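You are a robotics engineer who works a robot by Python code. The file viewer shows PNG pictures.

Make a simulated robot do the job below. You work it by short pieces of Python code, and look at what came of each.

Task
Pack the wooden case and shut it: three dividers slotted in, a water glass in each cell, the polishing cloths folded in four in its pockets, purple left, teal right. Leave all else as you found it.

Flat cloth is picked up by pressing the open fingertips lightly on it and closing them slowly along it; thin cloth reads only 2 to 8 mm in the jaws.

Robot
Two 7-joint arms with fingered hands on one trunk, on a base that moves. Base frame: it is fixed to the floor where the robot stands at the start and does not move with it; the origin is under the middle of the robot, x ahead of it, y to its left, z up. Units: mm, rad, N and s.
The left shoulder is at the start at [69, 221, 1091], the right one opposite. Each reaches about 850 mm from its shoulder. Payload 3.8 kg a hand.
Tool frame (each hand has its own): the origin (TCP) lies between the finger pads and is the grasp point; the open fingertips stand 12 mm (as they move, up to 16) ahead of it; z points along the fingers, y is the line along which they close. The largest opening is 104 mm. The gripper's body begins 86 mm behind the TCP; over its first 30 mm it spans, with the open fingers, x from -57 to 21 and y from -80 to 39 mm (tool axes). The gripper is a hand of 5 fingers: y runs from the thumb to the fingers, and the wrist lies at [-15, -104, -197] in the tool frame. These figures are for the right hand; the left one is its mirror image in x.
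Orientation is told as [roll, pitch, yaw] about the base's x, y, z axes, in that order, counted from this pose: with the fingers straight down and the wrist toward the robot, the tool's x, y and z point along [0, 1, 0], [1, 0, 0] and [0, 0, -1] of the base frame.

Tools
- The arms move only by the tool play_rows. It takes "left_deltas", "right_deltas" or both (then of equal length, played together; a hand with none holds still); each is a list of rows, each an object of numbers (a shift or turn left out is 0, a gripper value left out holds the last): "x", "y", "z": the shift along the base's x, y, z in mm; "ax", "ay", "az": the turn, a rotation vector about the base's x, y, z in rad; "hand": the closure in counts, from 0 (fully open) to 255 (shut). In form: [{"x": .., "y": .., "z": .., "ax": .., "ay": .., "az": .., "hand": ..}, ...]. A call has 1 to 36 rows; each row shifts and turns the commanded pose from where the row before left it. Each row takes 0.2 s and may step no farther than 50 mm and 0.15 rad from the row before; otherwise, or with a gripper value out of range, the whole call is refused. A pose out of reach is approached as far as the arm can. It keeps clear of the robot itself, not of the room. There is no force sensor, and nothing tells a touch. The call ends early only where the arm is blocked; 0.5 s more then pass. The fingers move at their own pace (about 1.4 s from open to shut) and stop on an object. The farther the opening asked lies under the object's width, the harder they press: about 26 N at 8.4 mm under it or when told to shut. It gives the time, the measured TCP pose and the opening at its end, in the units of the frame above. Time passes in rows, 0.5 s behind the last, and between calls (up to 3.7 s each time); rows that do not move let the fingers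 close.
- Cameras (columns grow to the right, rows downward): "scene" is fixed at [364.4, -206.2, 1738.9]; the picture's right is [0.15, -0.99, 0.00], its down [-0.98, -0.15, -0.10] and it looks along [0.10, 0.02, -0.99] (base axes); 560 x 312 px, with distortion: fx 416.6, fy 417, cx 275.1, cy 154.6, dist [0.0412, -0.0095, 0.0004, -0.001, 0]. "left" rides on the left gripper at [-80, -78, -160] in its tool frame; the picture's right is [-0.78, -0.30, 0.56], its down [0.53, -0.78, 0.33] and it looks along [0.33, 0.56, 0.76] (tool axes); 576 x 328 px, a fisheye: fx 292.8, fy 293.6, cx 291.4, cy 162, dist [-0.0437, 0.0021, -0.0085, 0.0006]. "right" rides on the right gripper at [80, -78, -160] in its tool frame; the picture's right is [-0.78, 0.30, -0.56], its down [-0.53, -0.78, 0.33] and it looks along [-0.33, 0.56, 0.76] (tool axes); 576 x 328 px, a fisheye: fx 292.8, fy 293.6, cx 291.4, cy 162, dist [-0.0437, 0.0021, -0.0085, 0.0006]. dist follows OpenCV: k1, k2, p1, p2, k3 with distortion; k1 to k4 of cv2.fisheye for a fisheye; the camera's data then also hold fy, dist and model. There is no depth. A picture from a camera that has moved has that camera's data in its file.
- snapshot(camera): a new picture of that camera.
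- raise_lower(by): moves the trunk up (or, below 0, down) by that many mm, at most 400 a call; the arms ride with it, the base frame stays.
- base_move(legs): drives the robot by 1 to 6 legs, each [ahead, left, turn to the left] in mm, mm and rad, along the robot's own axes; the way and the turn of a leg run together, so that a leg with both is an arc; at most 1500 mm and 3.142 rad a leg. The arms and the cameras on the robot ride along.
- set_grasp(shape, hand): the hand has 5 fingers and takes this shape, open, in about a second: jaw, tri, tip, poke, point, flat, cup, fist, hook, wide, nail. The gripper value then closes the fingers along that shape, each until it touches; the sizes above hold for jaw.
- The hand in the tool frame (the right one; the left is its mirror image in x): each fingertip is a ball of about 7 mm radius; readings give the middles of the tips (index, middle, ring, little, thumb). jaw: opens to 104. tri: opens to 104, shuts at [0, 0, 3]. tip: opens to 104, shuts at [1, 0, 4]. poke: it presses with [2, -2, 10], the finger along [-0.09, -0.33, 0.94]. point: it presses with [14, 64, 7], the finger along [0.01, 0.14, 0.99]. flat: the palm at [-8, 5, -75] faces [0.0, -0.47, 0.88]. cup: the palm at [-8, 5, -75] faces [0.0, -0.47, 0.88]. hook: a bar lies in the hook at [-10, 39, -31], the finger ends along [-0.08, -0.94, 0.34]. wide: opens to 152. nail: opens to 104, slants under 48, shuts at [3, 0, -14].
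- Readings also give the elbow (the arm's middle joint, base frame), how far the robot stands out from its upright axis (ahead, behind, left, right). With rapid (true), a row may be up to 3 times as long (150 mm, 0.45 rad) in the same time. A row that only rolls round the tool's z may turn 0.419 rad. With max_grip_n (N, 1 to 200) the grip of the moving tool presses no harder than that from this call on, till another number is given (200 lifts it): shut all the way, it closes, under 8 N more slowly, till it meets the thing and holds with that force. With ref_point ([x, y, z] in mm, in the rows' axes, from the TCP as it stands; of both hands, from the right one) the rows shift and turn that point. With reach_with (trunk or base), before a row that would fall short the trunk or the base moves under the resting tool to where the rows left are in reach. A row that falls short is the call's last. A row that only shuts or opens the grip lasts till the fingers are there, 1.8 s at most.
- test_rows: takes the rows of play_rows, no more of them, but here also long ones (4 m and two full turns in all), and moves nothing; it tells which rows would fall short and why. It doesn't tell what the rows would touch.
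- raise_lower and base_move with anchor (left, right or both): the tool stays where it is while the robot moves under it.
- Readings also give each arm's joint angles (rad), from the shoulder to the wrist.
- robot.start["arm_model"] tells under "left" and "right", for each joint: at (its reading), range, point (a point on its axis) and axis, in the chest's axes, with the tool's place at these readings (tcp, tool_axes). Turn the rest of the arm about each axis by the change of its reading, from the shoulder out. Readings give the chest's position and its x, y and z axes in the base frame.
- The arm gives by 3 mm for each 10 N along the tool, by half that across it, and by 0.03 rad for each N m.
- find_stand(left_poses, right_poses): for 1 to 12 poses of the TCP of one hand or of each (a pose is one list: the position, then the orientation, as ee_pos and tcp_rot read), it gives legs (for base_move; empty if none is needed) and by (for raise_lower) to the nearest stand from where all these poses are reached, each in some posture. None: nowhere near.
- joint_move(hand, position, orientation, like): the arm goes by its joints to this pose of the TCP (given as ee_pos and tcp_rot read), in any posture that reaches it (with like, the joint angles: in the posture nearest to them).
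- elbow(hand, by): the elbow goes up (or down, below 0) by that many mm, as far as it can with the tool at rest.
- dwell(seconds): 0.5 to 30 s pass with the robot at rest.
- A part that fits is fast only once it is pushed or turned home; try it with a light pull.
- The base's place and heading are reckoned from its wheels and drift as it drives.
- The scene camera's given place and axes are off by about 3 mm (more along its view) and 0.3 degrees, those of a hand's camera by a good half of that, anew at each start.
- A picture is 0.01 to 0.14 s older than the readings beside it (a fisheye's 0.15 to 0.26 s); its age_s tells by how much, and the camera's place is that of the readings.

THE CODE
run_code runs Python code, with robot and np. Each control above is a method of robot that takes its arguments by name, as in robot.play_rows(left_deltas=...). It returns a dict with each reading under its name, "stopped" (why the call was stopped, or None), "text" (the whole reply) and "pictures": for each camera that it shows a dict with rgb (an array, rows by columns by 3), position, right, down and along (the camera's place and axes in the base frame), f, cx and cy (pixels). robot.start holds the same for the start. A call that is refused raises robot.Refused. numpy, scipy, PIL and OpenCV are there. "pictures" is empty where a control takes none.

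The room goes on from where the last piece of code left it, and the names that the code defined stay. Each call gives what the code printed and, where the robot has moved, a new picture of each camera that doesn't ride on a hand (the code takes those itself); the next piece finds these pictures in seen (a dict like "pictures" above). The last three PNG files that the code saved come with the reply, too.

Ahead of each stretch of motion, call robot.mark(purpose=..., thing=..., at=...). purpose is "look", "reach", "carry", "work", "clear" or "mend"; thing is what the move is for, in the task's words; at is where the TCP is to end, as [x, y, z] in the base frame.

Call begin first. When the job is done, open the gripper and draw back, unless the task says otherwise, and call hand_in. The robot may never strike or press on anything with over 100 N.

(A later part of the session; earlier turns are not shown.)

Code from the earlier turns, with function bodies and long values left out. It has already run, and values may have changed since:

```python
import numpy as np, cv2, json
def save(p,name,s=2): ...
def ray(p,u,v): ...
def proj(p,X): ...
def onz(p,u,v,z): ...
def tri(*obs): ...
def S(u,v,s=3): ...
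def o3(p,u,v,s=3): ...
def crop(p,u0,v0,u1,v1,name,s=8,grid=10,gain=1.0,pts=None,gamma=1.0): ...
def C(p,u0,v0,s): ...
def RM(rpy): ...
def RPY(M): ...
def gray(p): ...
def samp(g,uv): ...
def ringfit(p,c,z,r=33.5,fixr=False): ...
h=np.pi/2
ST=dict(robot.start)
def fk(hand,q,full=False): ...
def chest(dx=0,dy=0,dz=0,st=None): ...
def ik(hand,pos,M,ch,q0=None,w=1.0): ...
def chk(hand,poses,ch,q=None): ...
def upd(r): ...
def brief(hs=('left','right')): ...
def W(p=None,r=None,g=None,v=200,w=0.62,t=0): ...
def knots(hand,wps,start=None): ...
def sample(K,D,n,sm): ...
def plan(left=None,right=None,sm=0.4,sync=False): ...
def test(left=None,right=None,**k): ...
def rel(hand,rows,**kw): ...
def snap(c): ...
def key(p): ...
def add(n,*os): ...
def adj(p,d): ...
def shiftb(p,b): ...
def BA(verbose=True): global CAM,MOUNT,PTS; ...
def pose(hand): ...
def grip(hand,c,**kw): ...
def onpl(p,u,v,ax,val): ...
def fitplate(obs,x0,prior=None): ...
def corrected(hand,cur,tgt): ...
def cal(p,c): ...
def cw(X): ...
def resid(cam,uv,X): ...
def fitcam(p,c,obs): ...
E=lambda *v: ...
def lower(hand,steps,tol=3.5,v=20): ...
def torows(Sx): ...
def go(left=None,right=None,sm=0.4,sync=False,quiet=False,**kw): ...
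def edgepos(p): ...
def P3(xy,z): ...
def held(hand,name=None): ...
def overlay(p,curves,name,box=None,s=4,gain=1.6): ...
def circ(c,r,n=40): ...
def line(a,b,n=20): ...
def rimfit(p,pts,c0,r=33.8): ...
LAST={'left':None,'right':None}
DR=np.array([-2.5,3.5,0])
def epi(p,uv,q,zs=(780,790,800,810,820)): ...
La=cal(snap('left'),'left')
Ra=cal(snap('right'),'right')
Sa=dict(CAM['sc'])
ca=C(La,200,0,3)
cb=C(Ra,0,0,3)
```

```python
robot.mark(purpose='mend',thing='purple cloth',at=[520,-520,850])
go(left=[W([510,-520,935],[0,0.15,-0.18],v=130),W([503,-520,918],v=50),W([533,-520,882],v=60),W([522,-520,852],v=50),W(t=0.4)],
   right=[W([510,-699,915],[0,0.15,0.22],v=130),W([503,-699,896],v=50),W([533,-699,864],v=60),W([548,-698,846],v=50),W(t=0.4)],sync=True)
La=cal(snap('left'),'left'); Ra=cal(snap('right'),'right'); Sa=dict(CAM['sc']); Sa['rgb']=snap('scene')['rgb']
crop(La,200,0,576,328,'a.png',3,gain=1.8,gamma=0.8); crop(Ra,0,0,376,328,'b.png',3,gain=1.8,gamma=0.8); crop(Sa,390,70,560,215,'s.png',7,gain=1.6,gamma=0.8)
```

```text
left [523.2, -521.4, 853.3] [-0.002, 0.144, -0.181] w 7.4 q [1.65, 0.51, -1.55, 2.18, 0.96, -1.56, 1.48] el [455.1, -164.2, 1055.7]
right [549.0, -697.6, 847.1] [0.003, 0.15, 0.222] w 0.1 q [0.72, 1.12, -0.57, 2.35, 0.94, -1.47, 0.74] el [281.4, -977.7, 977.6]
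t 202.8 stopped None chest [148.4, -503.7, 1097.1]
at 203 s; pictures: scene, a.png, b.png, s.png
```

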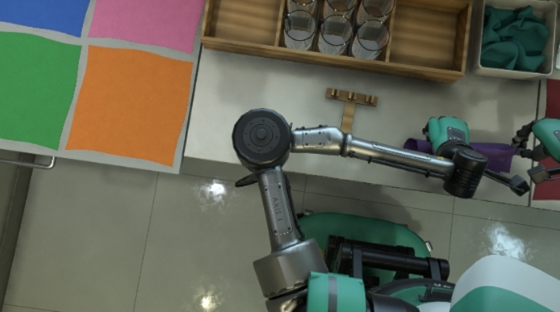

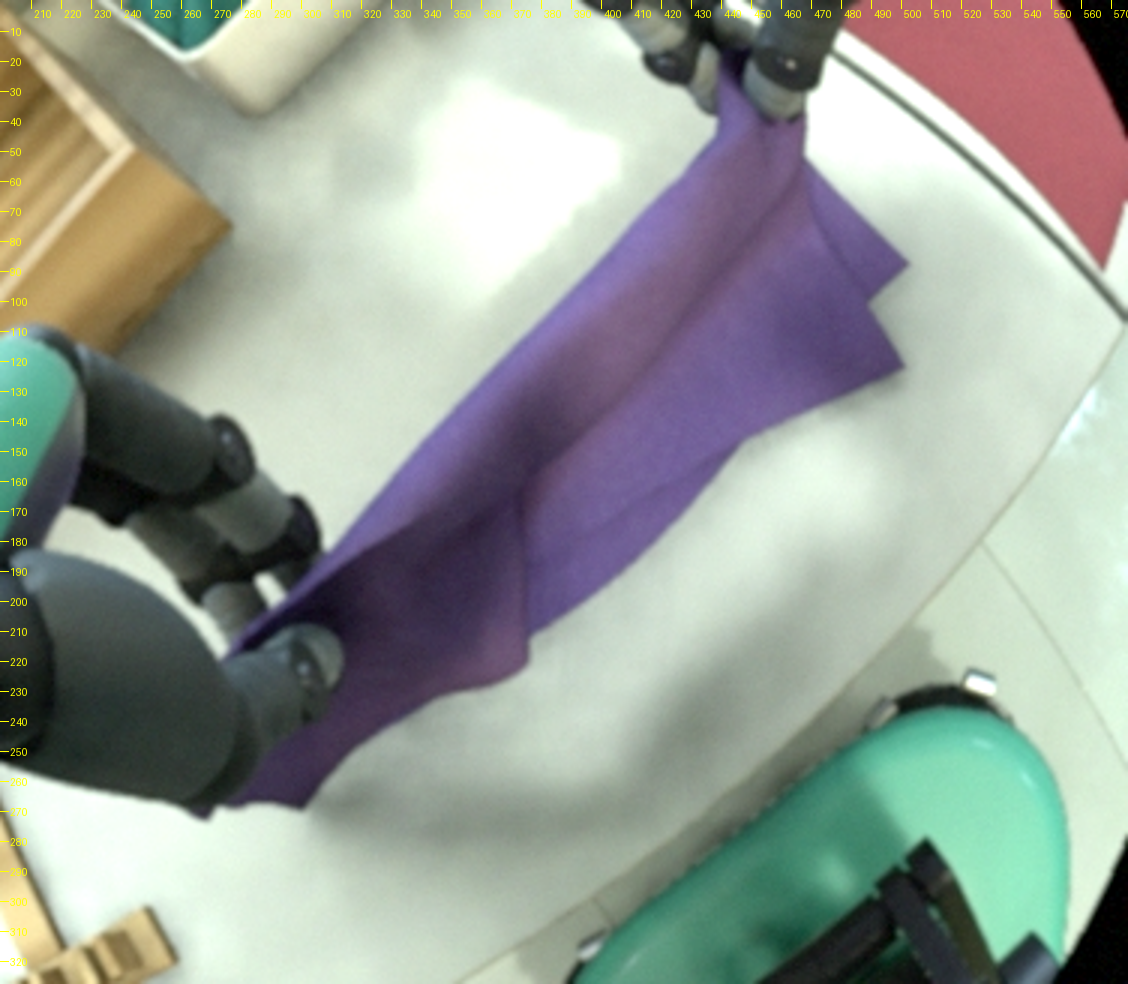

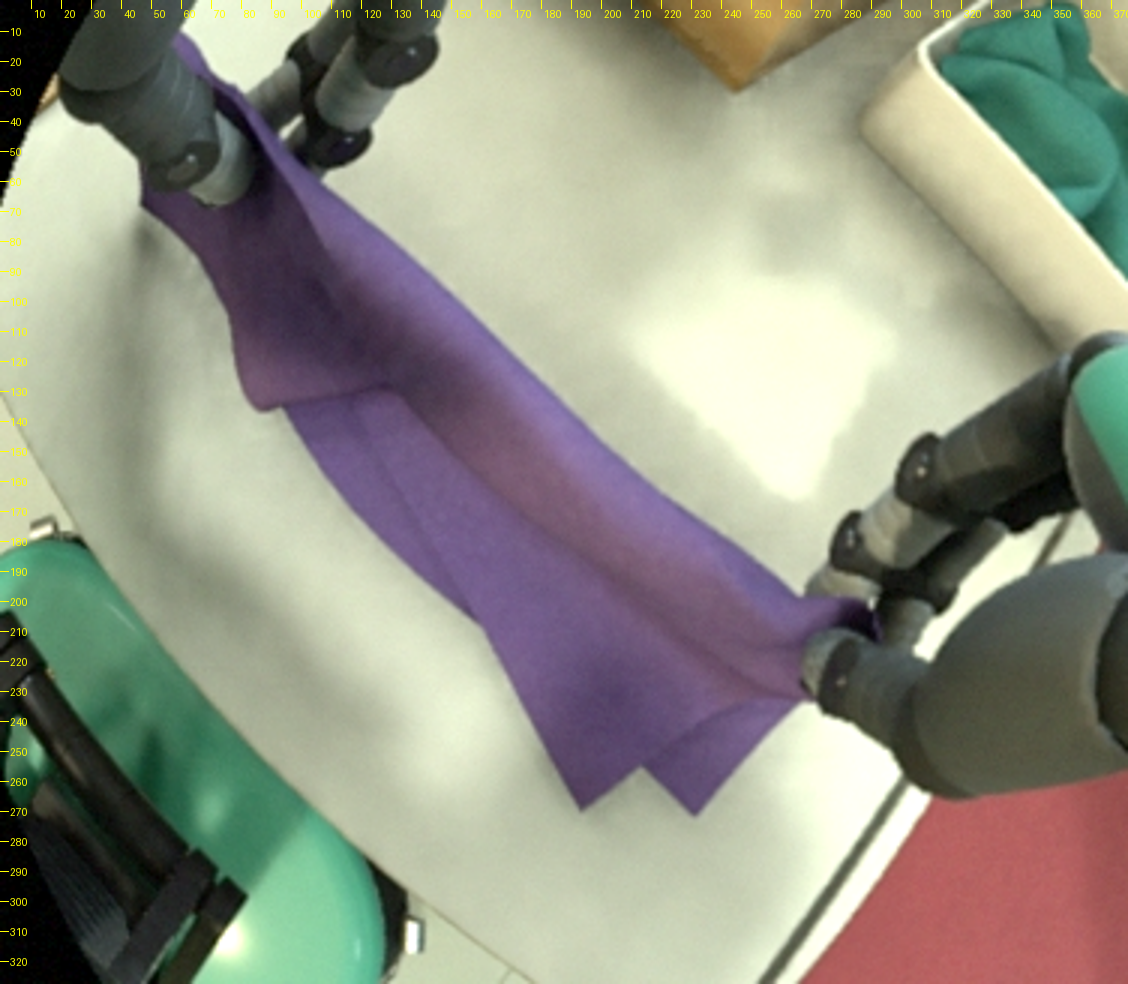

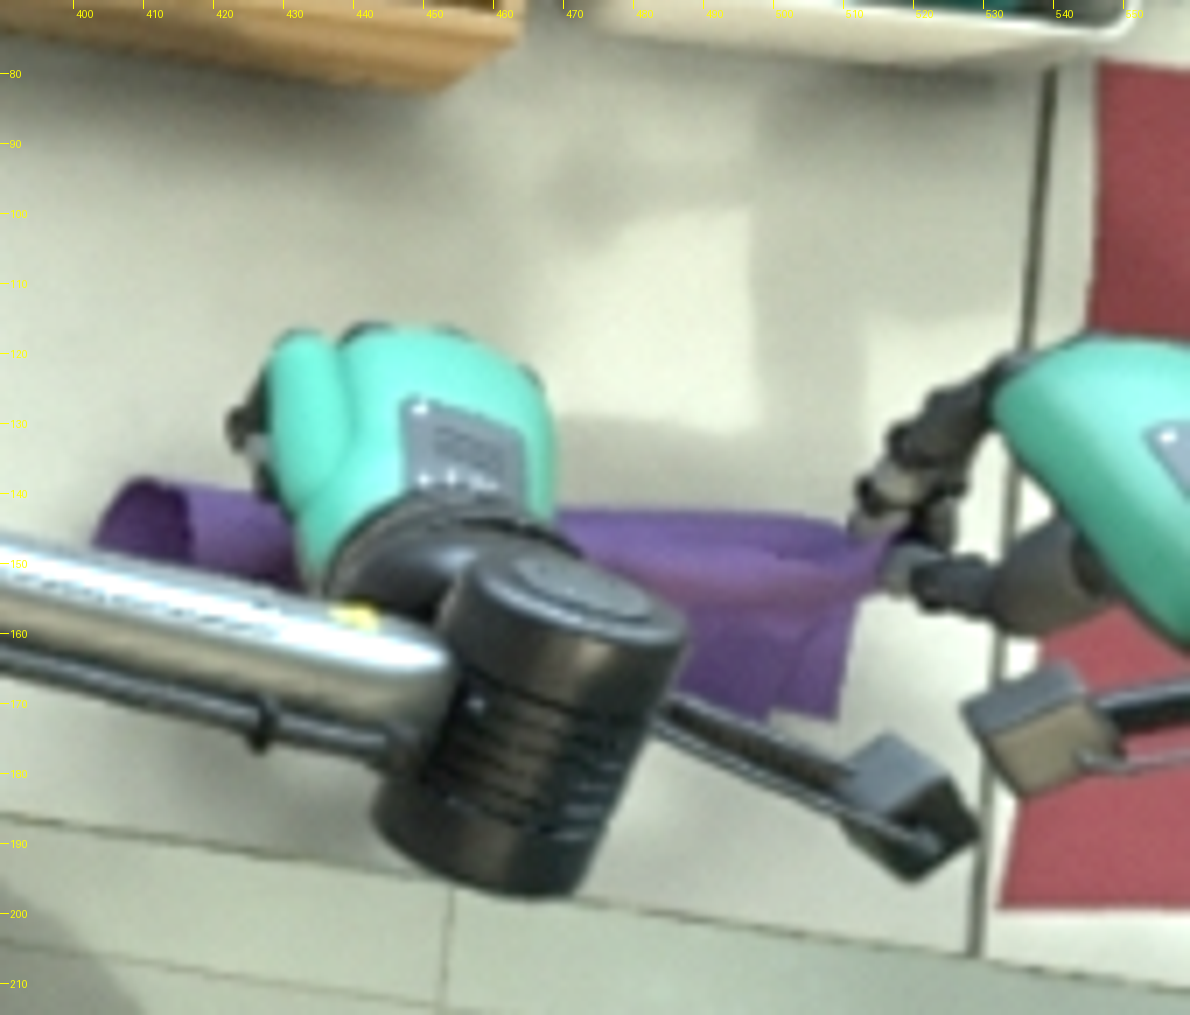

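```python
ca=C(La,200,0,3); cb=C(Ra,0,0,3)
print('NR',tri(ca(904,367),cb(582,810)))
print('FR',tri(ca(908,263),cb(695,817)))
print('cross',tri(ca(745,440),cb(485,630)))
print('pleat',tri(ca(522,668),cb(258,410)))
print('NL',tri(ca(304,809),cb(141,205)))
print('Fedge',[onz(*ca(*uv),778).round(0) for uv in [(532,637),(630,565),(700,490)]])
print('other',onz(*ca(207,820),778).round(0),onz(*ca(207,820),800).round(0),onz(*ca(207,820),830).round(0))
c=C(Sa,390,70,7)
print([(onz(*c(*uv),z)+DR).round(0) for uv,z in [((92,545),779),((140,478),790),((165,482),830),((190,555),850)]])
```

```text
NR (array([ 484.1, -687. ,  779.4]), [0.5, 0.5])
FR (array([ 503. , -713.2,  780.6]), [0.6, 0.6])
cross (array([ 503.8, -635.8,  778.9]), [0.6, 0.6])
pleat (array([ 498.7, -546.2,  778.3]), [1.0, 1.0])
NL (array([ 504.1, -470.7,  790. ]), [0.4, 0.4])
Fedge [array([ 505., -553.,  778.]), array([ 501., -588.,  778.]), array([ 503., -616.,  778.])]
other [ 524. -431.  778.] [ 517. -445.  800.] [ 509. -465.  830.]
[array([ 523., -470.,  779.]), array([ 546., -479.,  790.]), array([ 538., -476.,  830.]), array([ 513., -480.,  850.])]
at 203 s; pictures: none, as the robot has not moved
```

```python
robot.mark(purpose='work',thing='purple cloth',at=[570,-521,803])
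go(left=[W([545,-521,835],v=50),W([572,-521,804],[0,0.25,-0.15],v=50),W(t=0.2)],
   right=[W([572,-699,832],v=50),W([594,-700,804],[0,0.25,0.18],v=50),W(t=0.2)],sync=True)
La=cal(snap('left'),'left'); Ra=cal(snap('right'),'right'); Sa=dict(CAM['sc']); Sa['rgb']=snap('scene')['rgb']
crop(La,200,0,576,328,'a.png',3,gain=1.8,gamma=0.8); crop(Ra,0,0,376,328,'b.png',3,gain=1.8,gamma=0.8); crop(Sa,390,70,560,215,'s.png',7,gain=1.6,gamma=0.8)
```

```text
left [571.3, -521.3, 803.3] [-0.005, 0.245, -0.149] w 7.3 q [1.59, 0.47, -1.59, 1.93, 0.99, -1.43, 1.35] el [453.9, -175.7, 1038.2]
right [592.8, -699.9, 803.9] [0.0, 0.246, 0.175] w 0.1 q [0.81, 0.94, -0.68, 2.1, 0.88, -1.52, 0.66] el [314.6, -949.0, 947.4]
t 205.6 stopped None chest [148.5, -503.7, 1096.8]
at 206 s; pictures: scene, a.png, b.png, s.png
```

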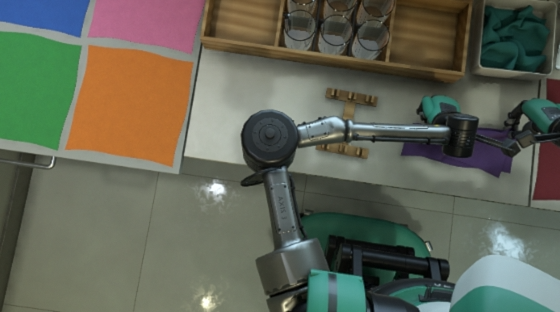

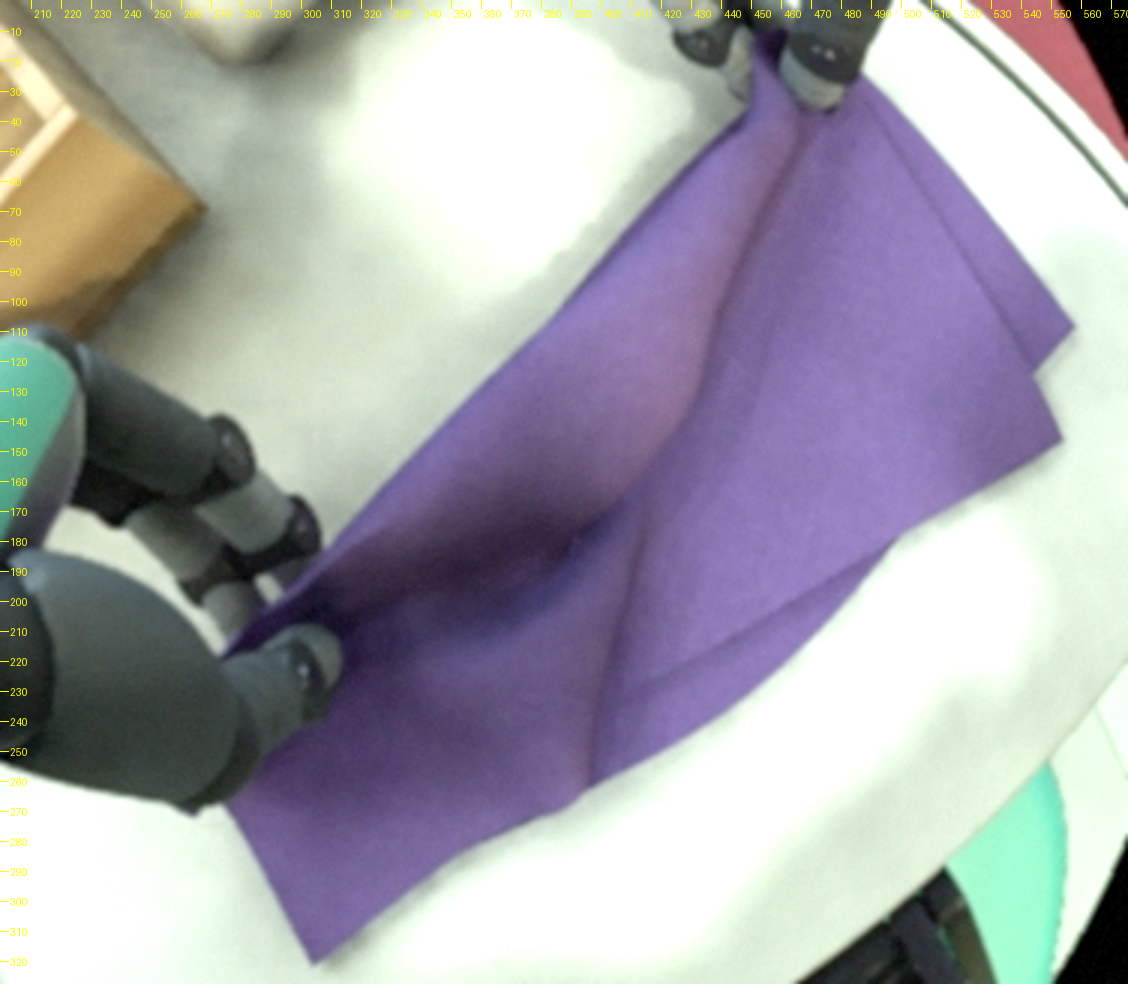

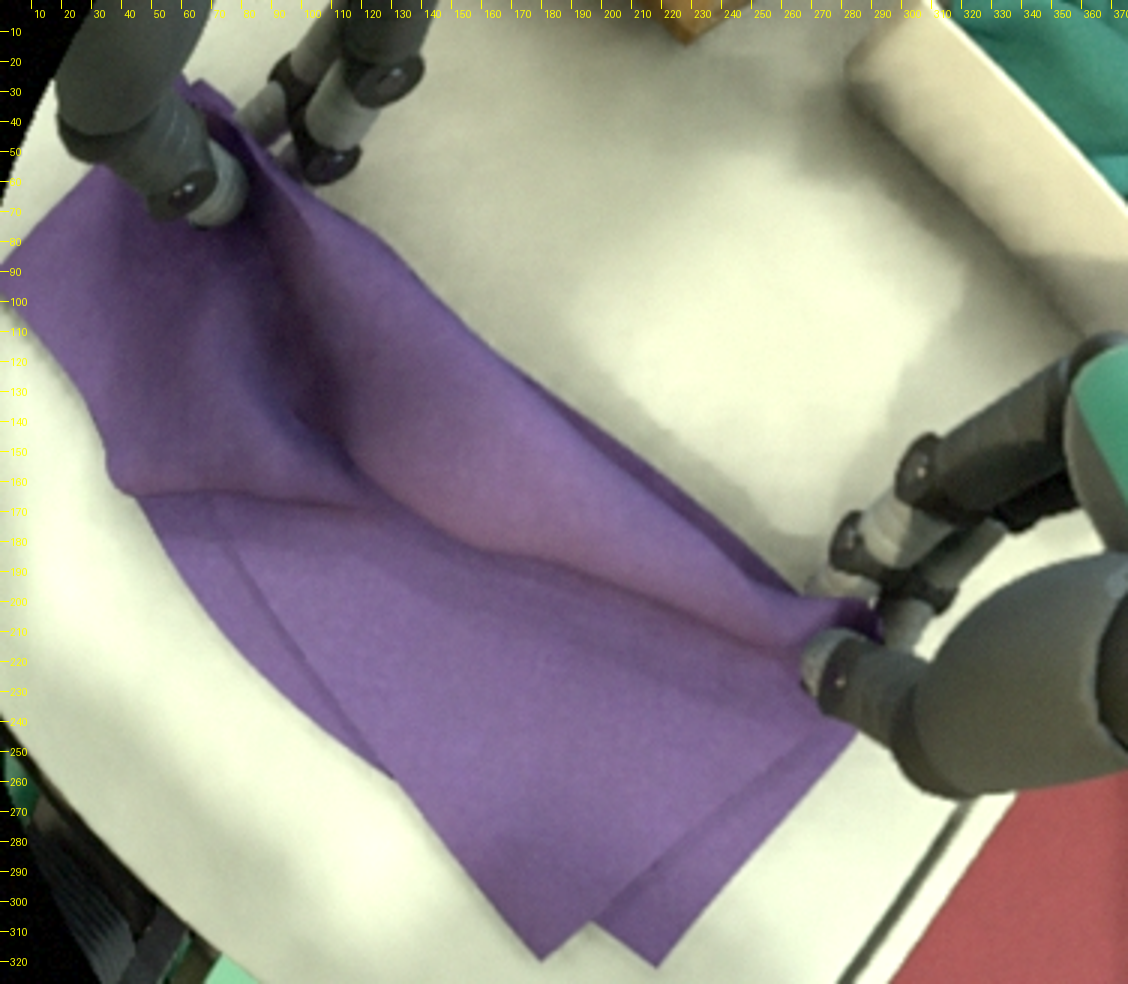

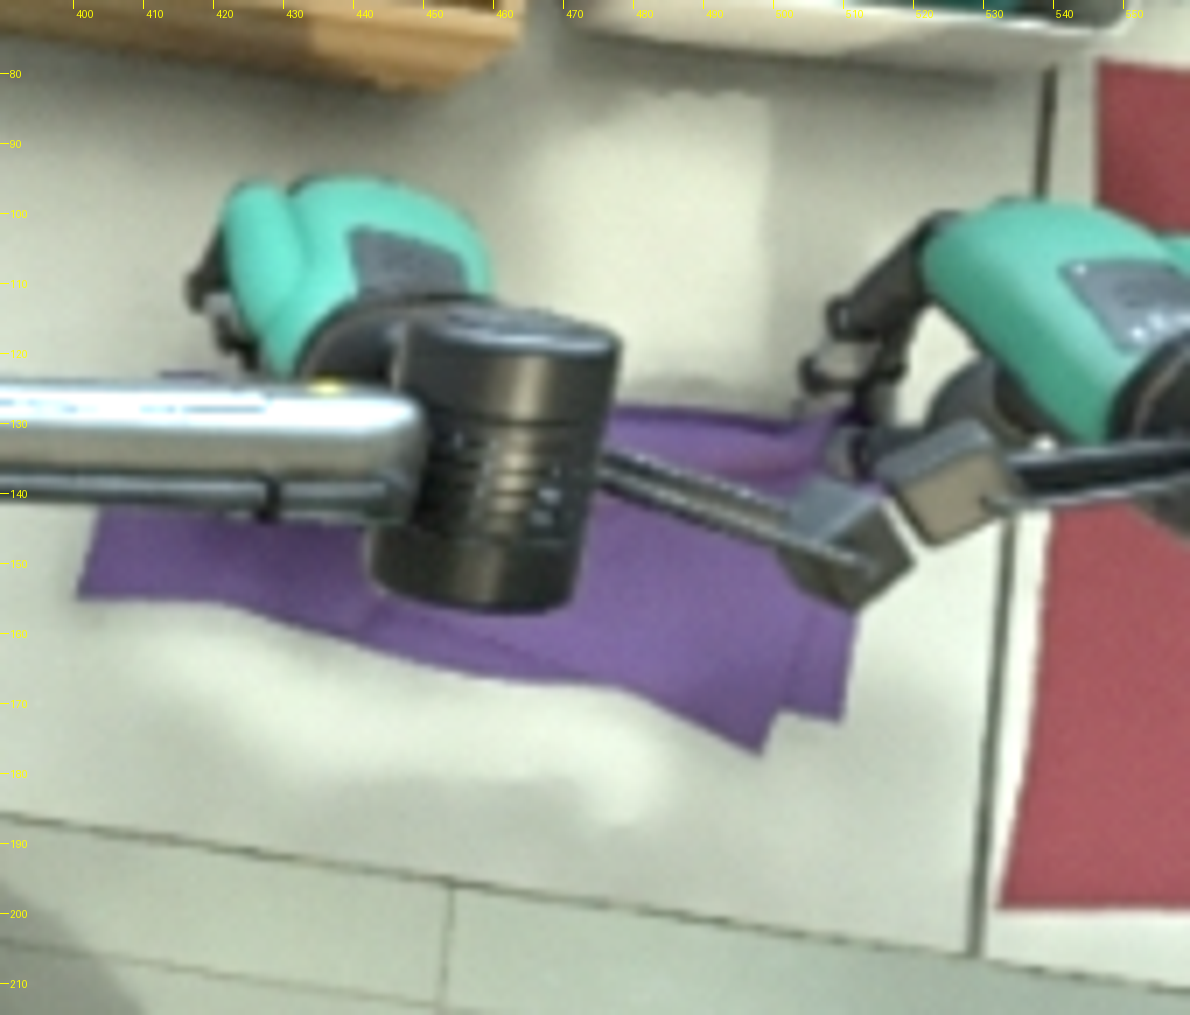

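```python
robot.mark(purpose='clear',thing='purple cloth',at=[600,-500,900])
go(left=[W([583,-518,803],[0,0.15,-0.18],185,t=0.7),W([615,-515,806],[0,0.0,-0.2],v=50),W([622,-510,840],v=100),W([600,-470,905],[0,0,-0.6],100,v=150),W(t=0.2)],
   right=[W([605,-701,803],[0,0.15,0.2],185,t=0.7),W([632,-702,806],[0,0.0,0.22],v=50),W([638,-708,840],v=100),W([650,-745,915],[0,0,0.3],130,v=150),W(t=0.2)],sync=True)
La=cal(snap('left'),'left'); Ra=cal(snap('right'),'right'); Sa=dict(CAM['sc']); Sa['rgb']=snap('scene')['rgb']
crop(La,200,0,576,328,'a.png',3,gain=1.8,gamma=0.8); crop(Ra,0,0,376,328,'b.png',3,gain=1.8,gamma=0.8); crop(Sa,390,70,560,215,'s.png',7,gain=1.6,gamma=0.8)
```

```text
left [602.5, -469.7, 906.9] [0.0, 0.001, -0.603] w 61.2 q [1.73, 0.8, -1.48, 2.11, 1.13, -1.15, 0.78] el [407.7, -91.6, 1083.1]
right [650.8, -745.1, 912.2] [-0.006, 0.002, 0.298] w 48.9 q [0.92, 1.06, -0.51, 2.05, 1.07, -1.38, 0.4] el [312.2, -970.1, 990.6]
t 209.1 stopped None chest [149.1, -503.3, 1099.3]
at 209 s; pictures: scene, a.png, b.png, s.png
```

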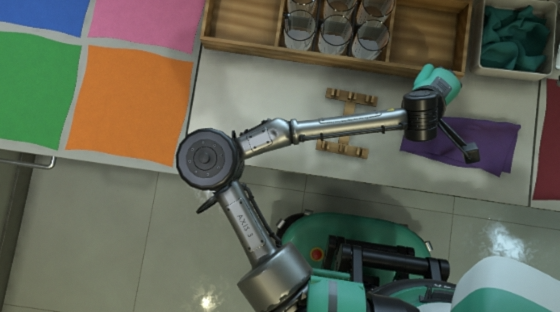

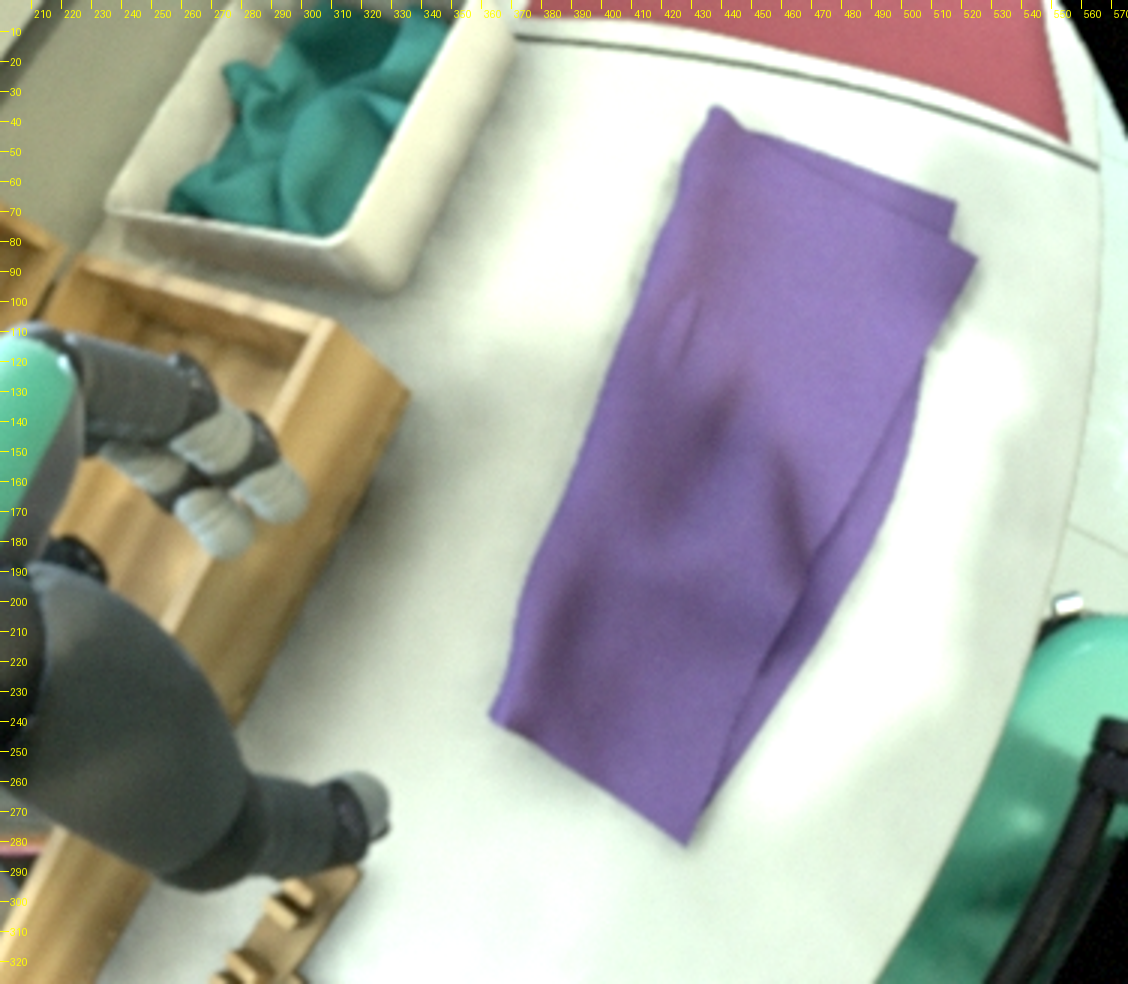

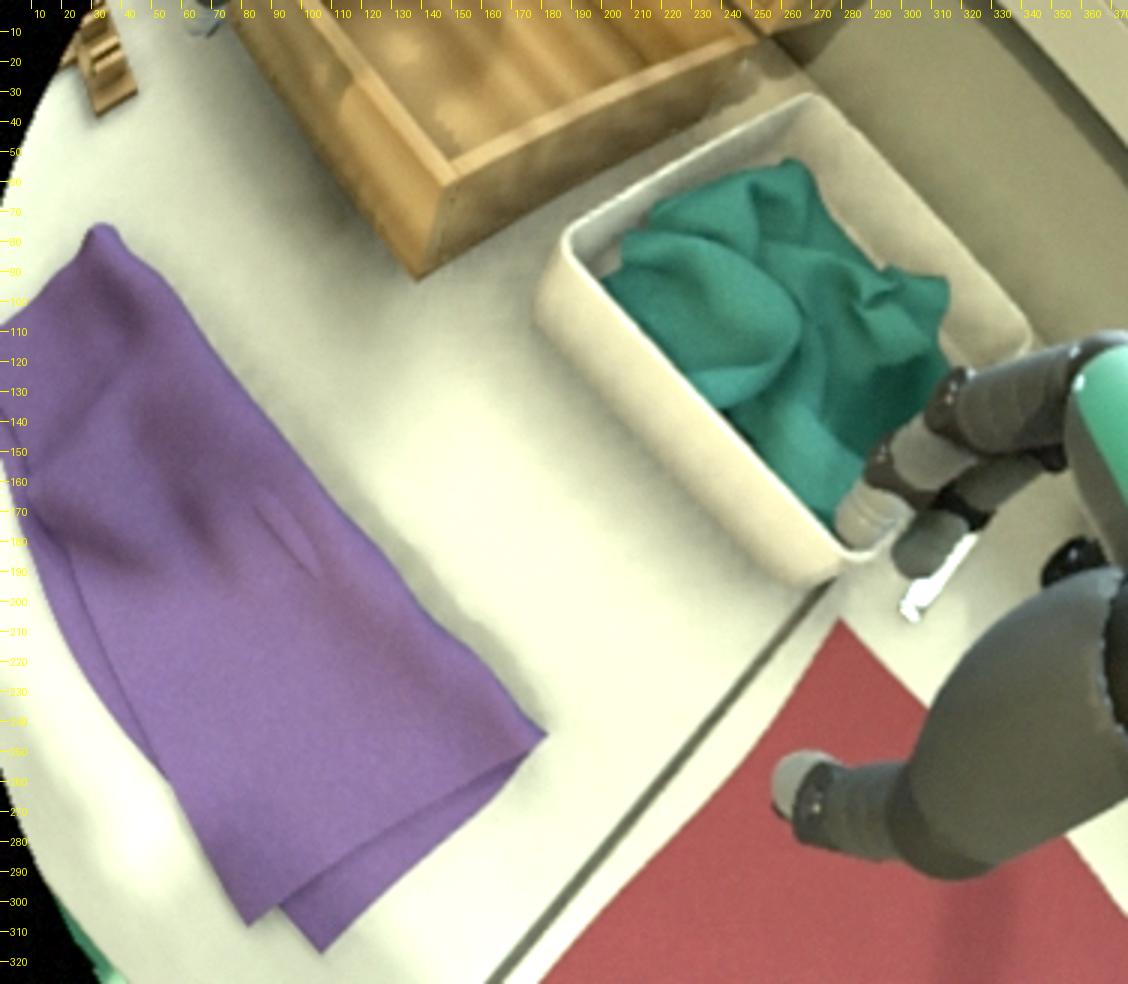

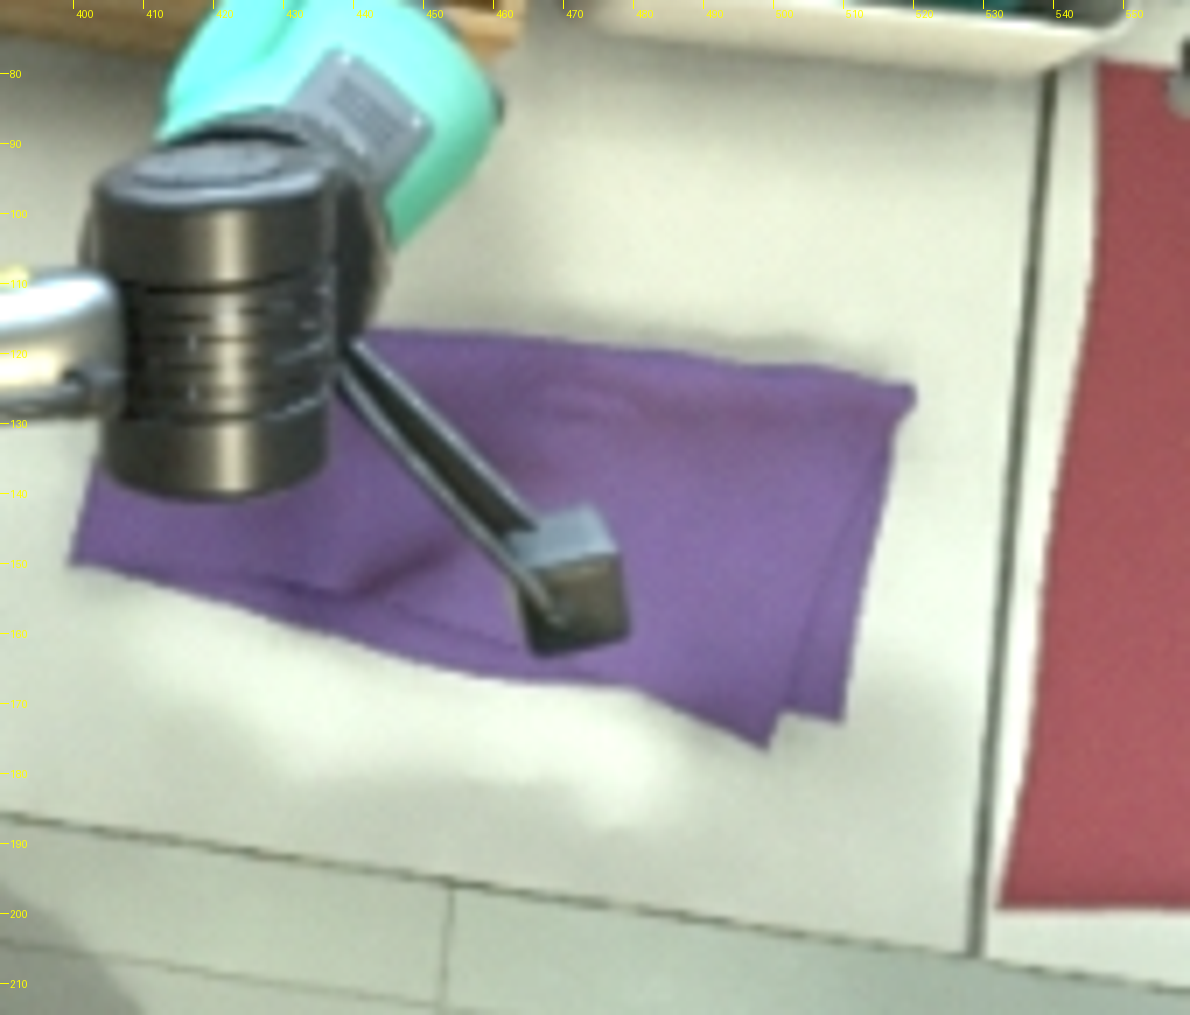

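```python
ca=C(La,200,0,3); cb=C(Ra,0,0,3); c=C(Sa,390,70,7)
print('NR',tri(ca(978,258),cb(248,927)),'FR',tri(ca(957,203),cb(322,953)))
print('fold R',tri(ca(716,105),cb(547,735)),'fold L',tri(ca(489,715),cb(104,225)))
print('NL',tri(ca(686,847),c(68,563)), onz(*ca(686,847),780))
print('fold edge',[onz(*ca(*uv),792).round(0) for uv in [(520,595),(575,470),(630,310),(678,190)]])
print('fold edge',[onz(*cb(*uv),792).round(0) for uv in [(165,285),(260,410),(370,545),(470,655)]])
print('N edge',[onz(*ca(*uv),783).round(0) for uv in [(745,700),(800,590),(860,480),(920,360)]])
print('F edge',[onz(*ca(*uv),778).round(0) for uv in [(760,715),(830,615),(885,515),(915,420)]])
crop(La,340,160,480,300,'a.png',7,gain=1.6,gamma=0.7)
```

```text
NR (array([ 490.6, -692.7,  780.1]), [0.9, 0.9]) FR (array([ 503.4, -715.7,  778.8]), [0.6, 0.6])
fold R (array([ 612.7, -721.2,  794. ]), [1.1, 1.1]) fold L (array([ 592.9, -469.9,  798.3]), [1.3, 1.3])
NL (array([ 516.4, -462.9,  791.2]), [0.4, 0.4]) [ 516.89743101 -461.77673268  780.        ]
fold edge [array([ 607., -509.,  792.]), array([ 609., -555.,  792.]), array([ 615., -619.,  792.]), array([ 615., -675.,  792.])]
fold edge [array([ 604., -509.,  792.]), array([ 610., -575.,  792.]), array([ 612., -637.,  792.]), array([ 614., -685.,  792.])]
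N edge [array([ 523., -511.,  783.]), array([ 521., -550.,  783.]), array([ 515., -591.,  783.]), array([ 506., -640.,  783.])]
F edge [array([ 516., -509.,  778.]), array([ 508., -547.,  778.]), array([ 502., -585.,  778.]), array([ 502., -621.,  778.])]
at 209 s; pictures: a.png
```

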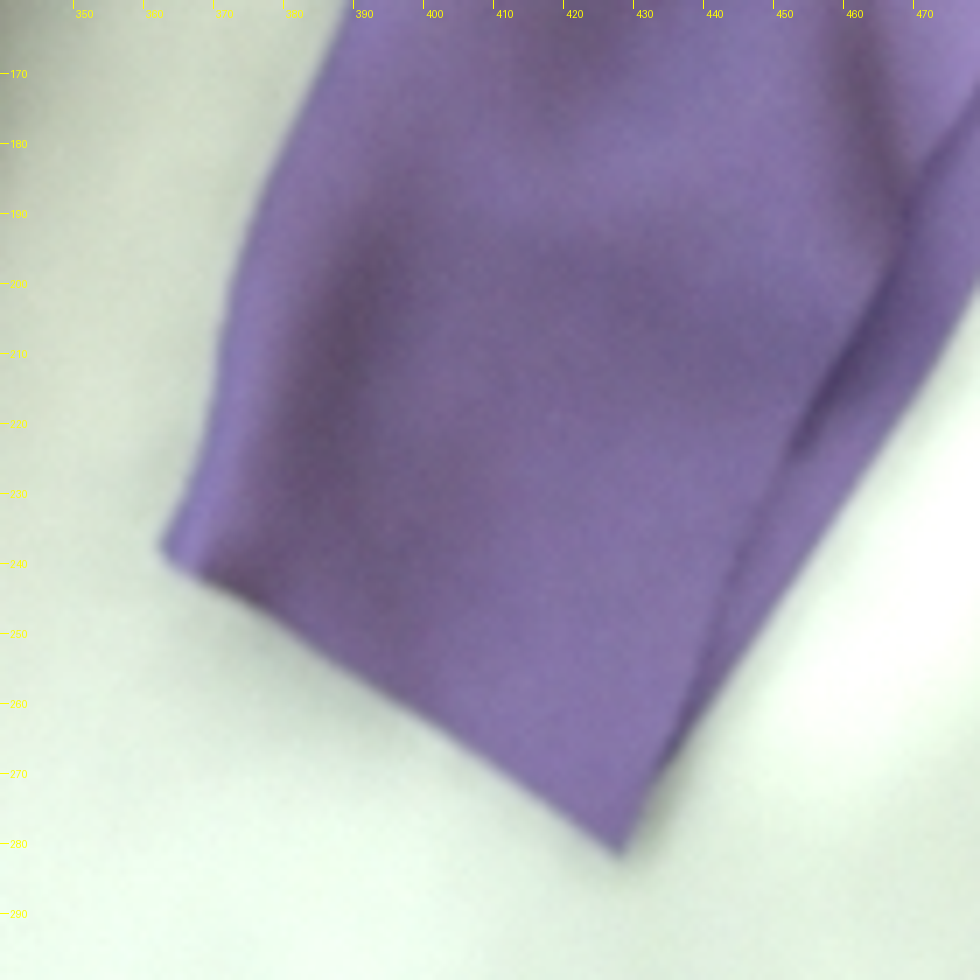

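```python
test(left=[W([572,-588,830],[0,-0.02,-h],83),W([572,-588,795]),W([572,-588,940]),W([650,-300,1040],[0,0,-0.7]),W([725,-67,1000],[0,0,0]),W([725,-67,915]),W([800,-67,812],[0,0.25,0])])
robot.mark(purpose='reach',thing='purple cloth',at=[572,-588,795])
go(left=[W([574,-580,835],[0,-0.02,-h],83),W([572,-588,806],v=70),W([572,-588,793],v=25)],sm=0.3)
print(ST['left_fingertips'])
La=cal(snap('left'),'left'); Ra=cal(snap('right'),'right')
crop(La,150,0,576,328,'a.png',3,gain=1.6,gamma=0.8); crop(Ra,0,0,376,328,'b.png',3,gain=1.6,gamma=0.8)
```

```text
every row is in reach
left fingertips at the last pose, as now bent (base frame): [[835.0, -77.0, 798.0], [835.0, -60.0, 798.0], [806.0, -43.0, 867.0], [807.0, -31.0, 873.0], [761.0, -68.0, 818.0]]
left [571.6, -588.4, 794.5] [-0.003, -0.023, -1.573] w 69.0 q [1.51, 0.45, -1.55, 1.68, 1.59, -0.89, -0.44] el [454.0, -181.1, 1019.3]
t 212.3 stopped None chest [149.5, -503.5, 1098.4]
[[-8.5, 41.8, 4.7], [7.9, 42.3, 4.3], [25.0, -6.6, -55.9], [37.2, -7.9, -61.9], [0.2, -43.4, 2.7]]
at 212 s; pictures: scene, a.png, b.png
```

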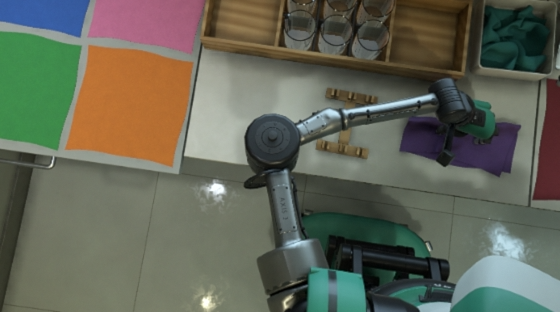

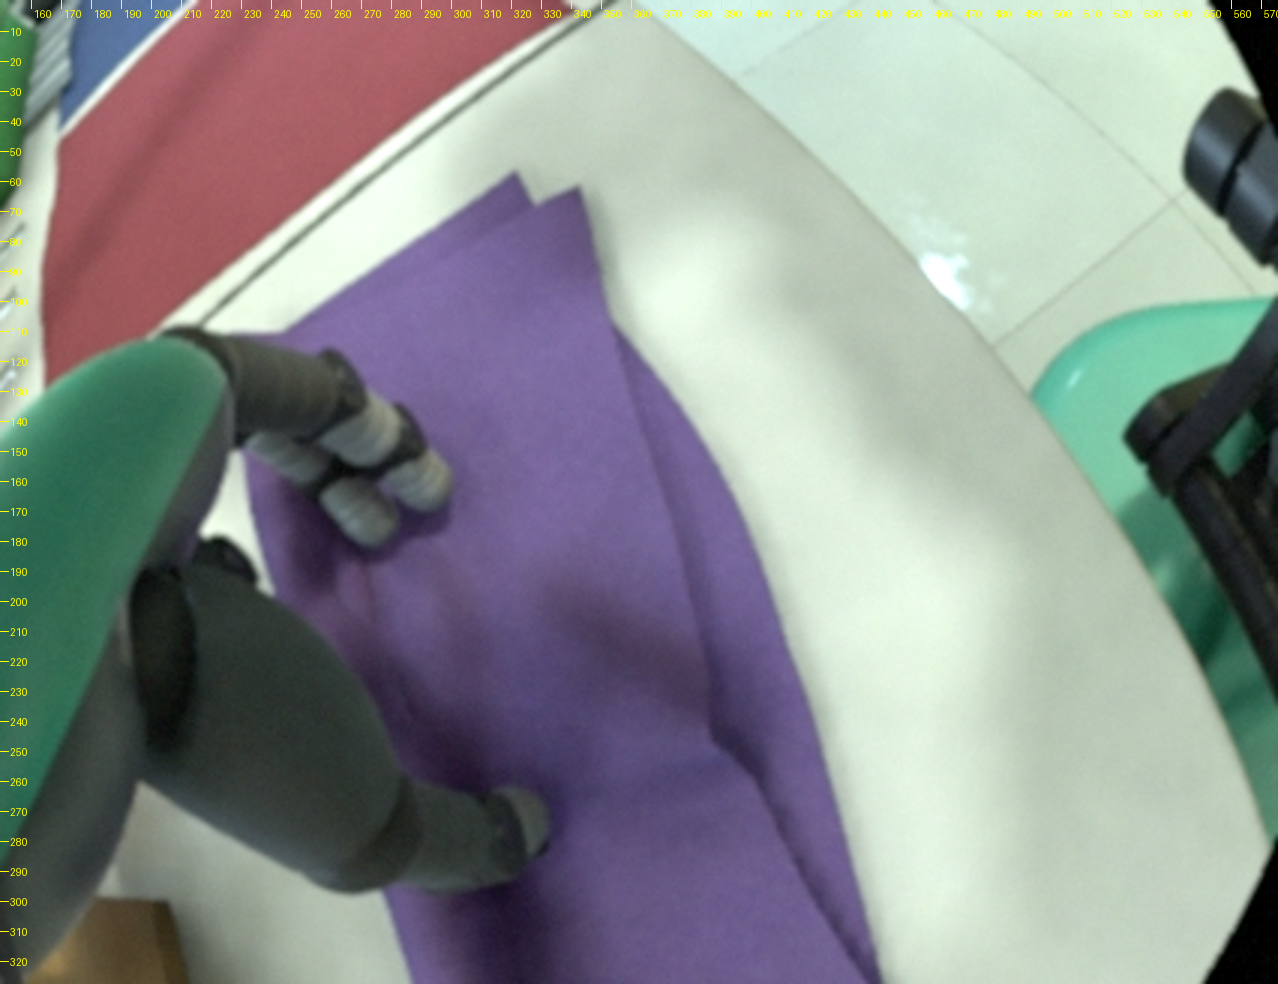

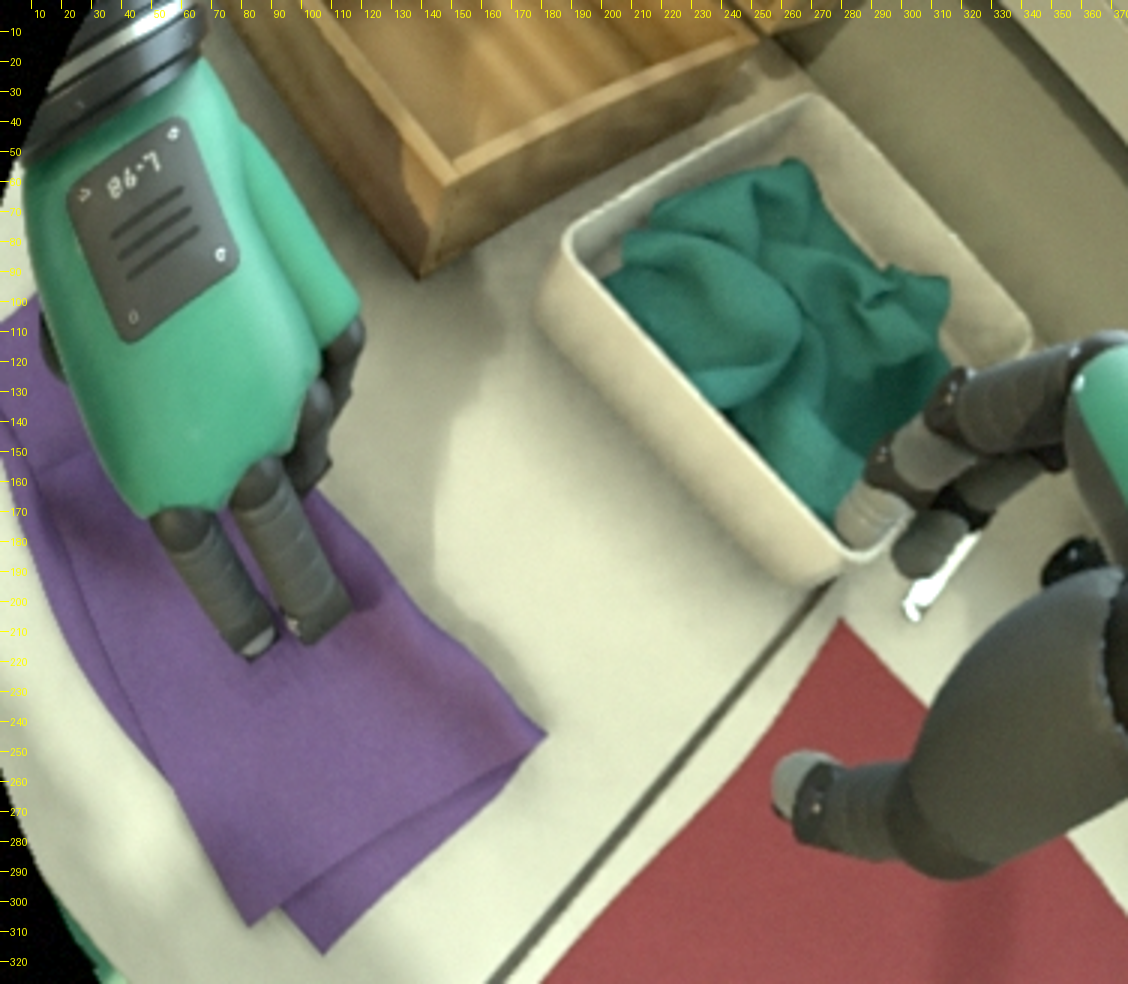

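```python
robot.mark(purpose='work',thing='purple cloth',at=[572,-588,794])
rel('left',[{'z':-2.0}]+[{'hand':int(c)} for c in np.linspace(83,255,13)[1:]]+[{}],max_grip_n=15)
print(ST['left_fingertips'])
La=cal(snap('left'),'left'); Ra=cal(snap('right'),'right'); Sa=dict(CAM['sc']); Sa['rgb']=snap('scene')['rgb']
crop(La,150,0,576,328,'a.png',3,gain=1.6,gamma=0.8); crop(Ra,0,0,376,328,'b.png',3,gain=1.6,gamma=0.8); crop(Sa,390,70,560,215,'s.png',7,gain=1.6,gamma=0.8)
```

```text
left [570.5, -586.9, 793.9] [-0.003, -0.023, -1.572] w 9.4 q [1.51, 0.45, -1.55, 1.69, 1.59, -0.88, -0.44] el [454.0, -181.1, 1019.3]
t 216.7 stopped None chest [149.3, -503.5, 1098.5]
[[-9.3, 10.0, 2.2], [8.6, 10.1, 3.7], [25.2, -5.3, -65.4], [37.3, -6.0, -69.9], [-1.8, -4.9, 0.3]]
at 217 s; pictures: scene, a.png, b.png, s.png
```

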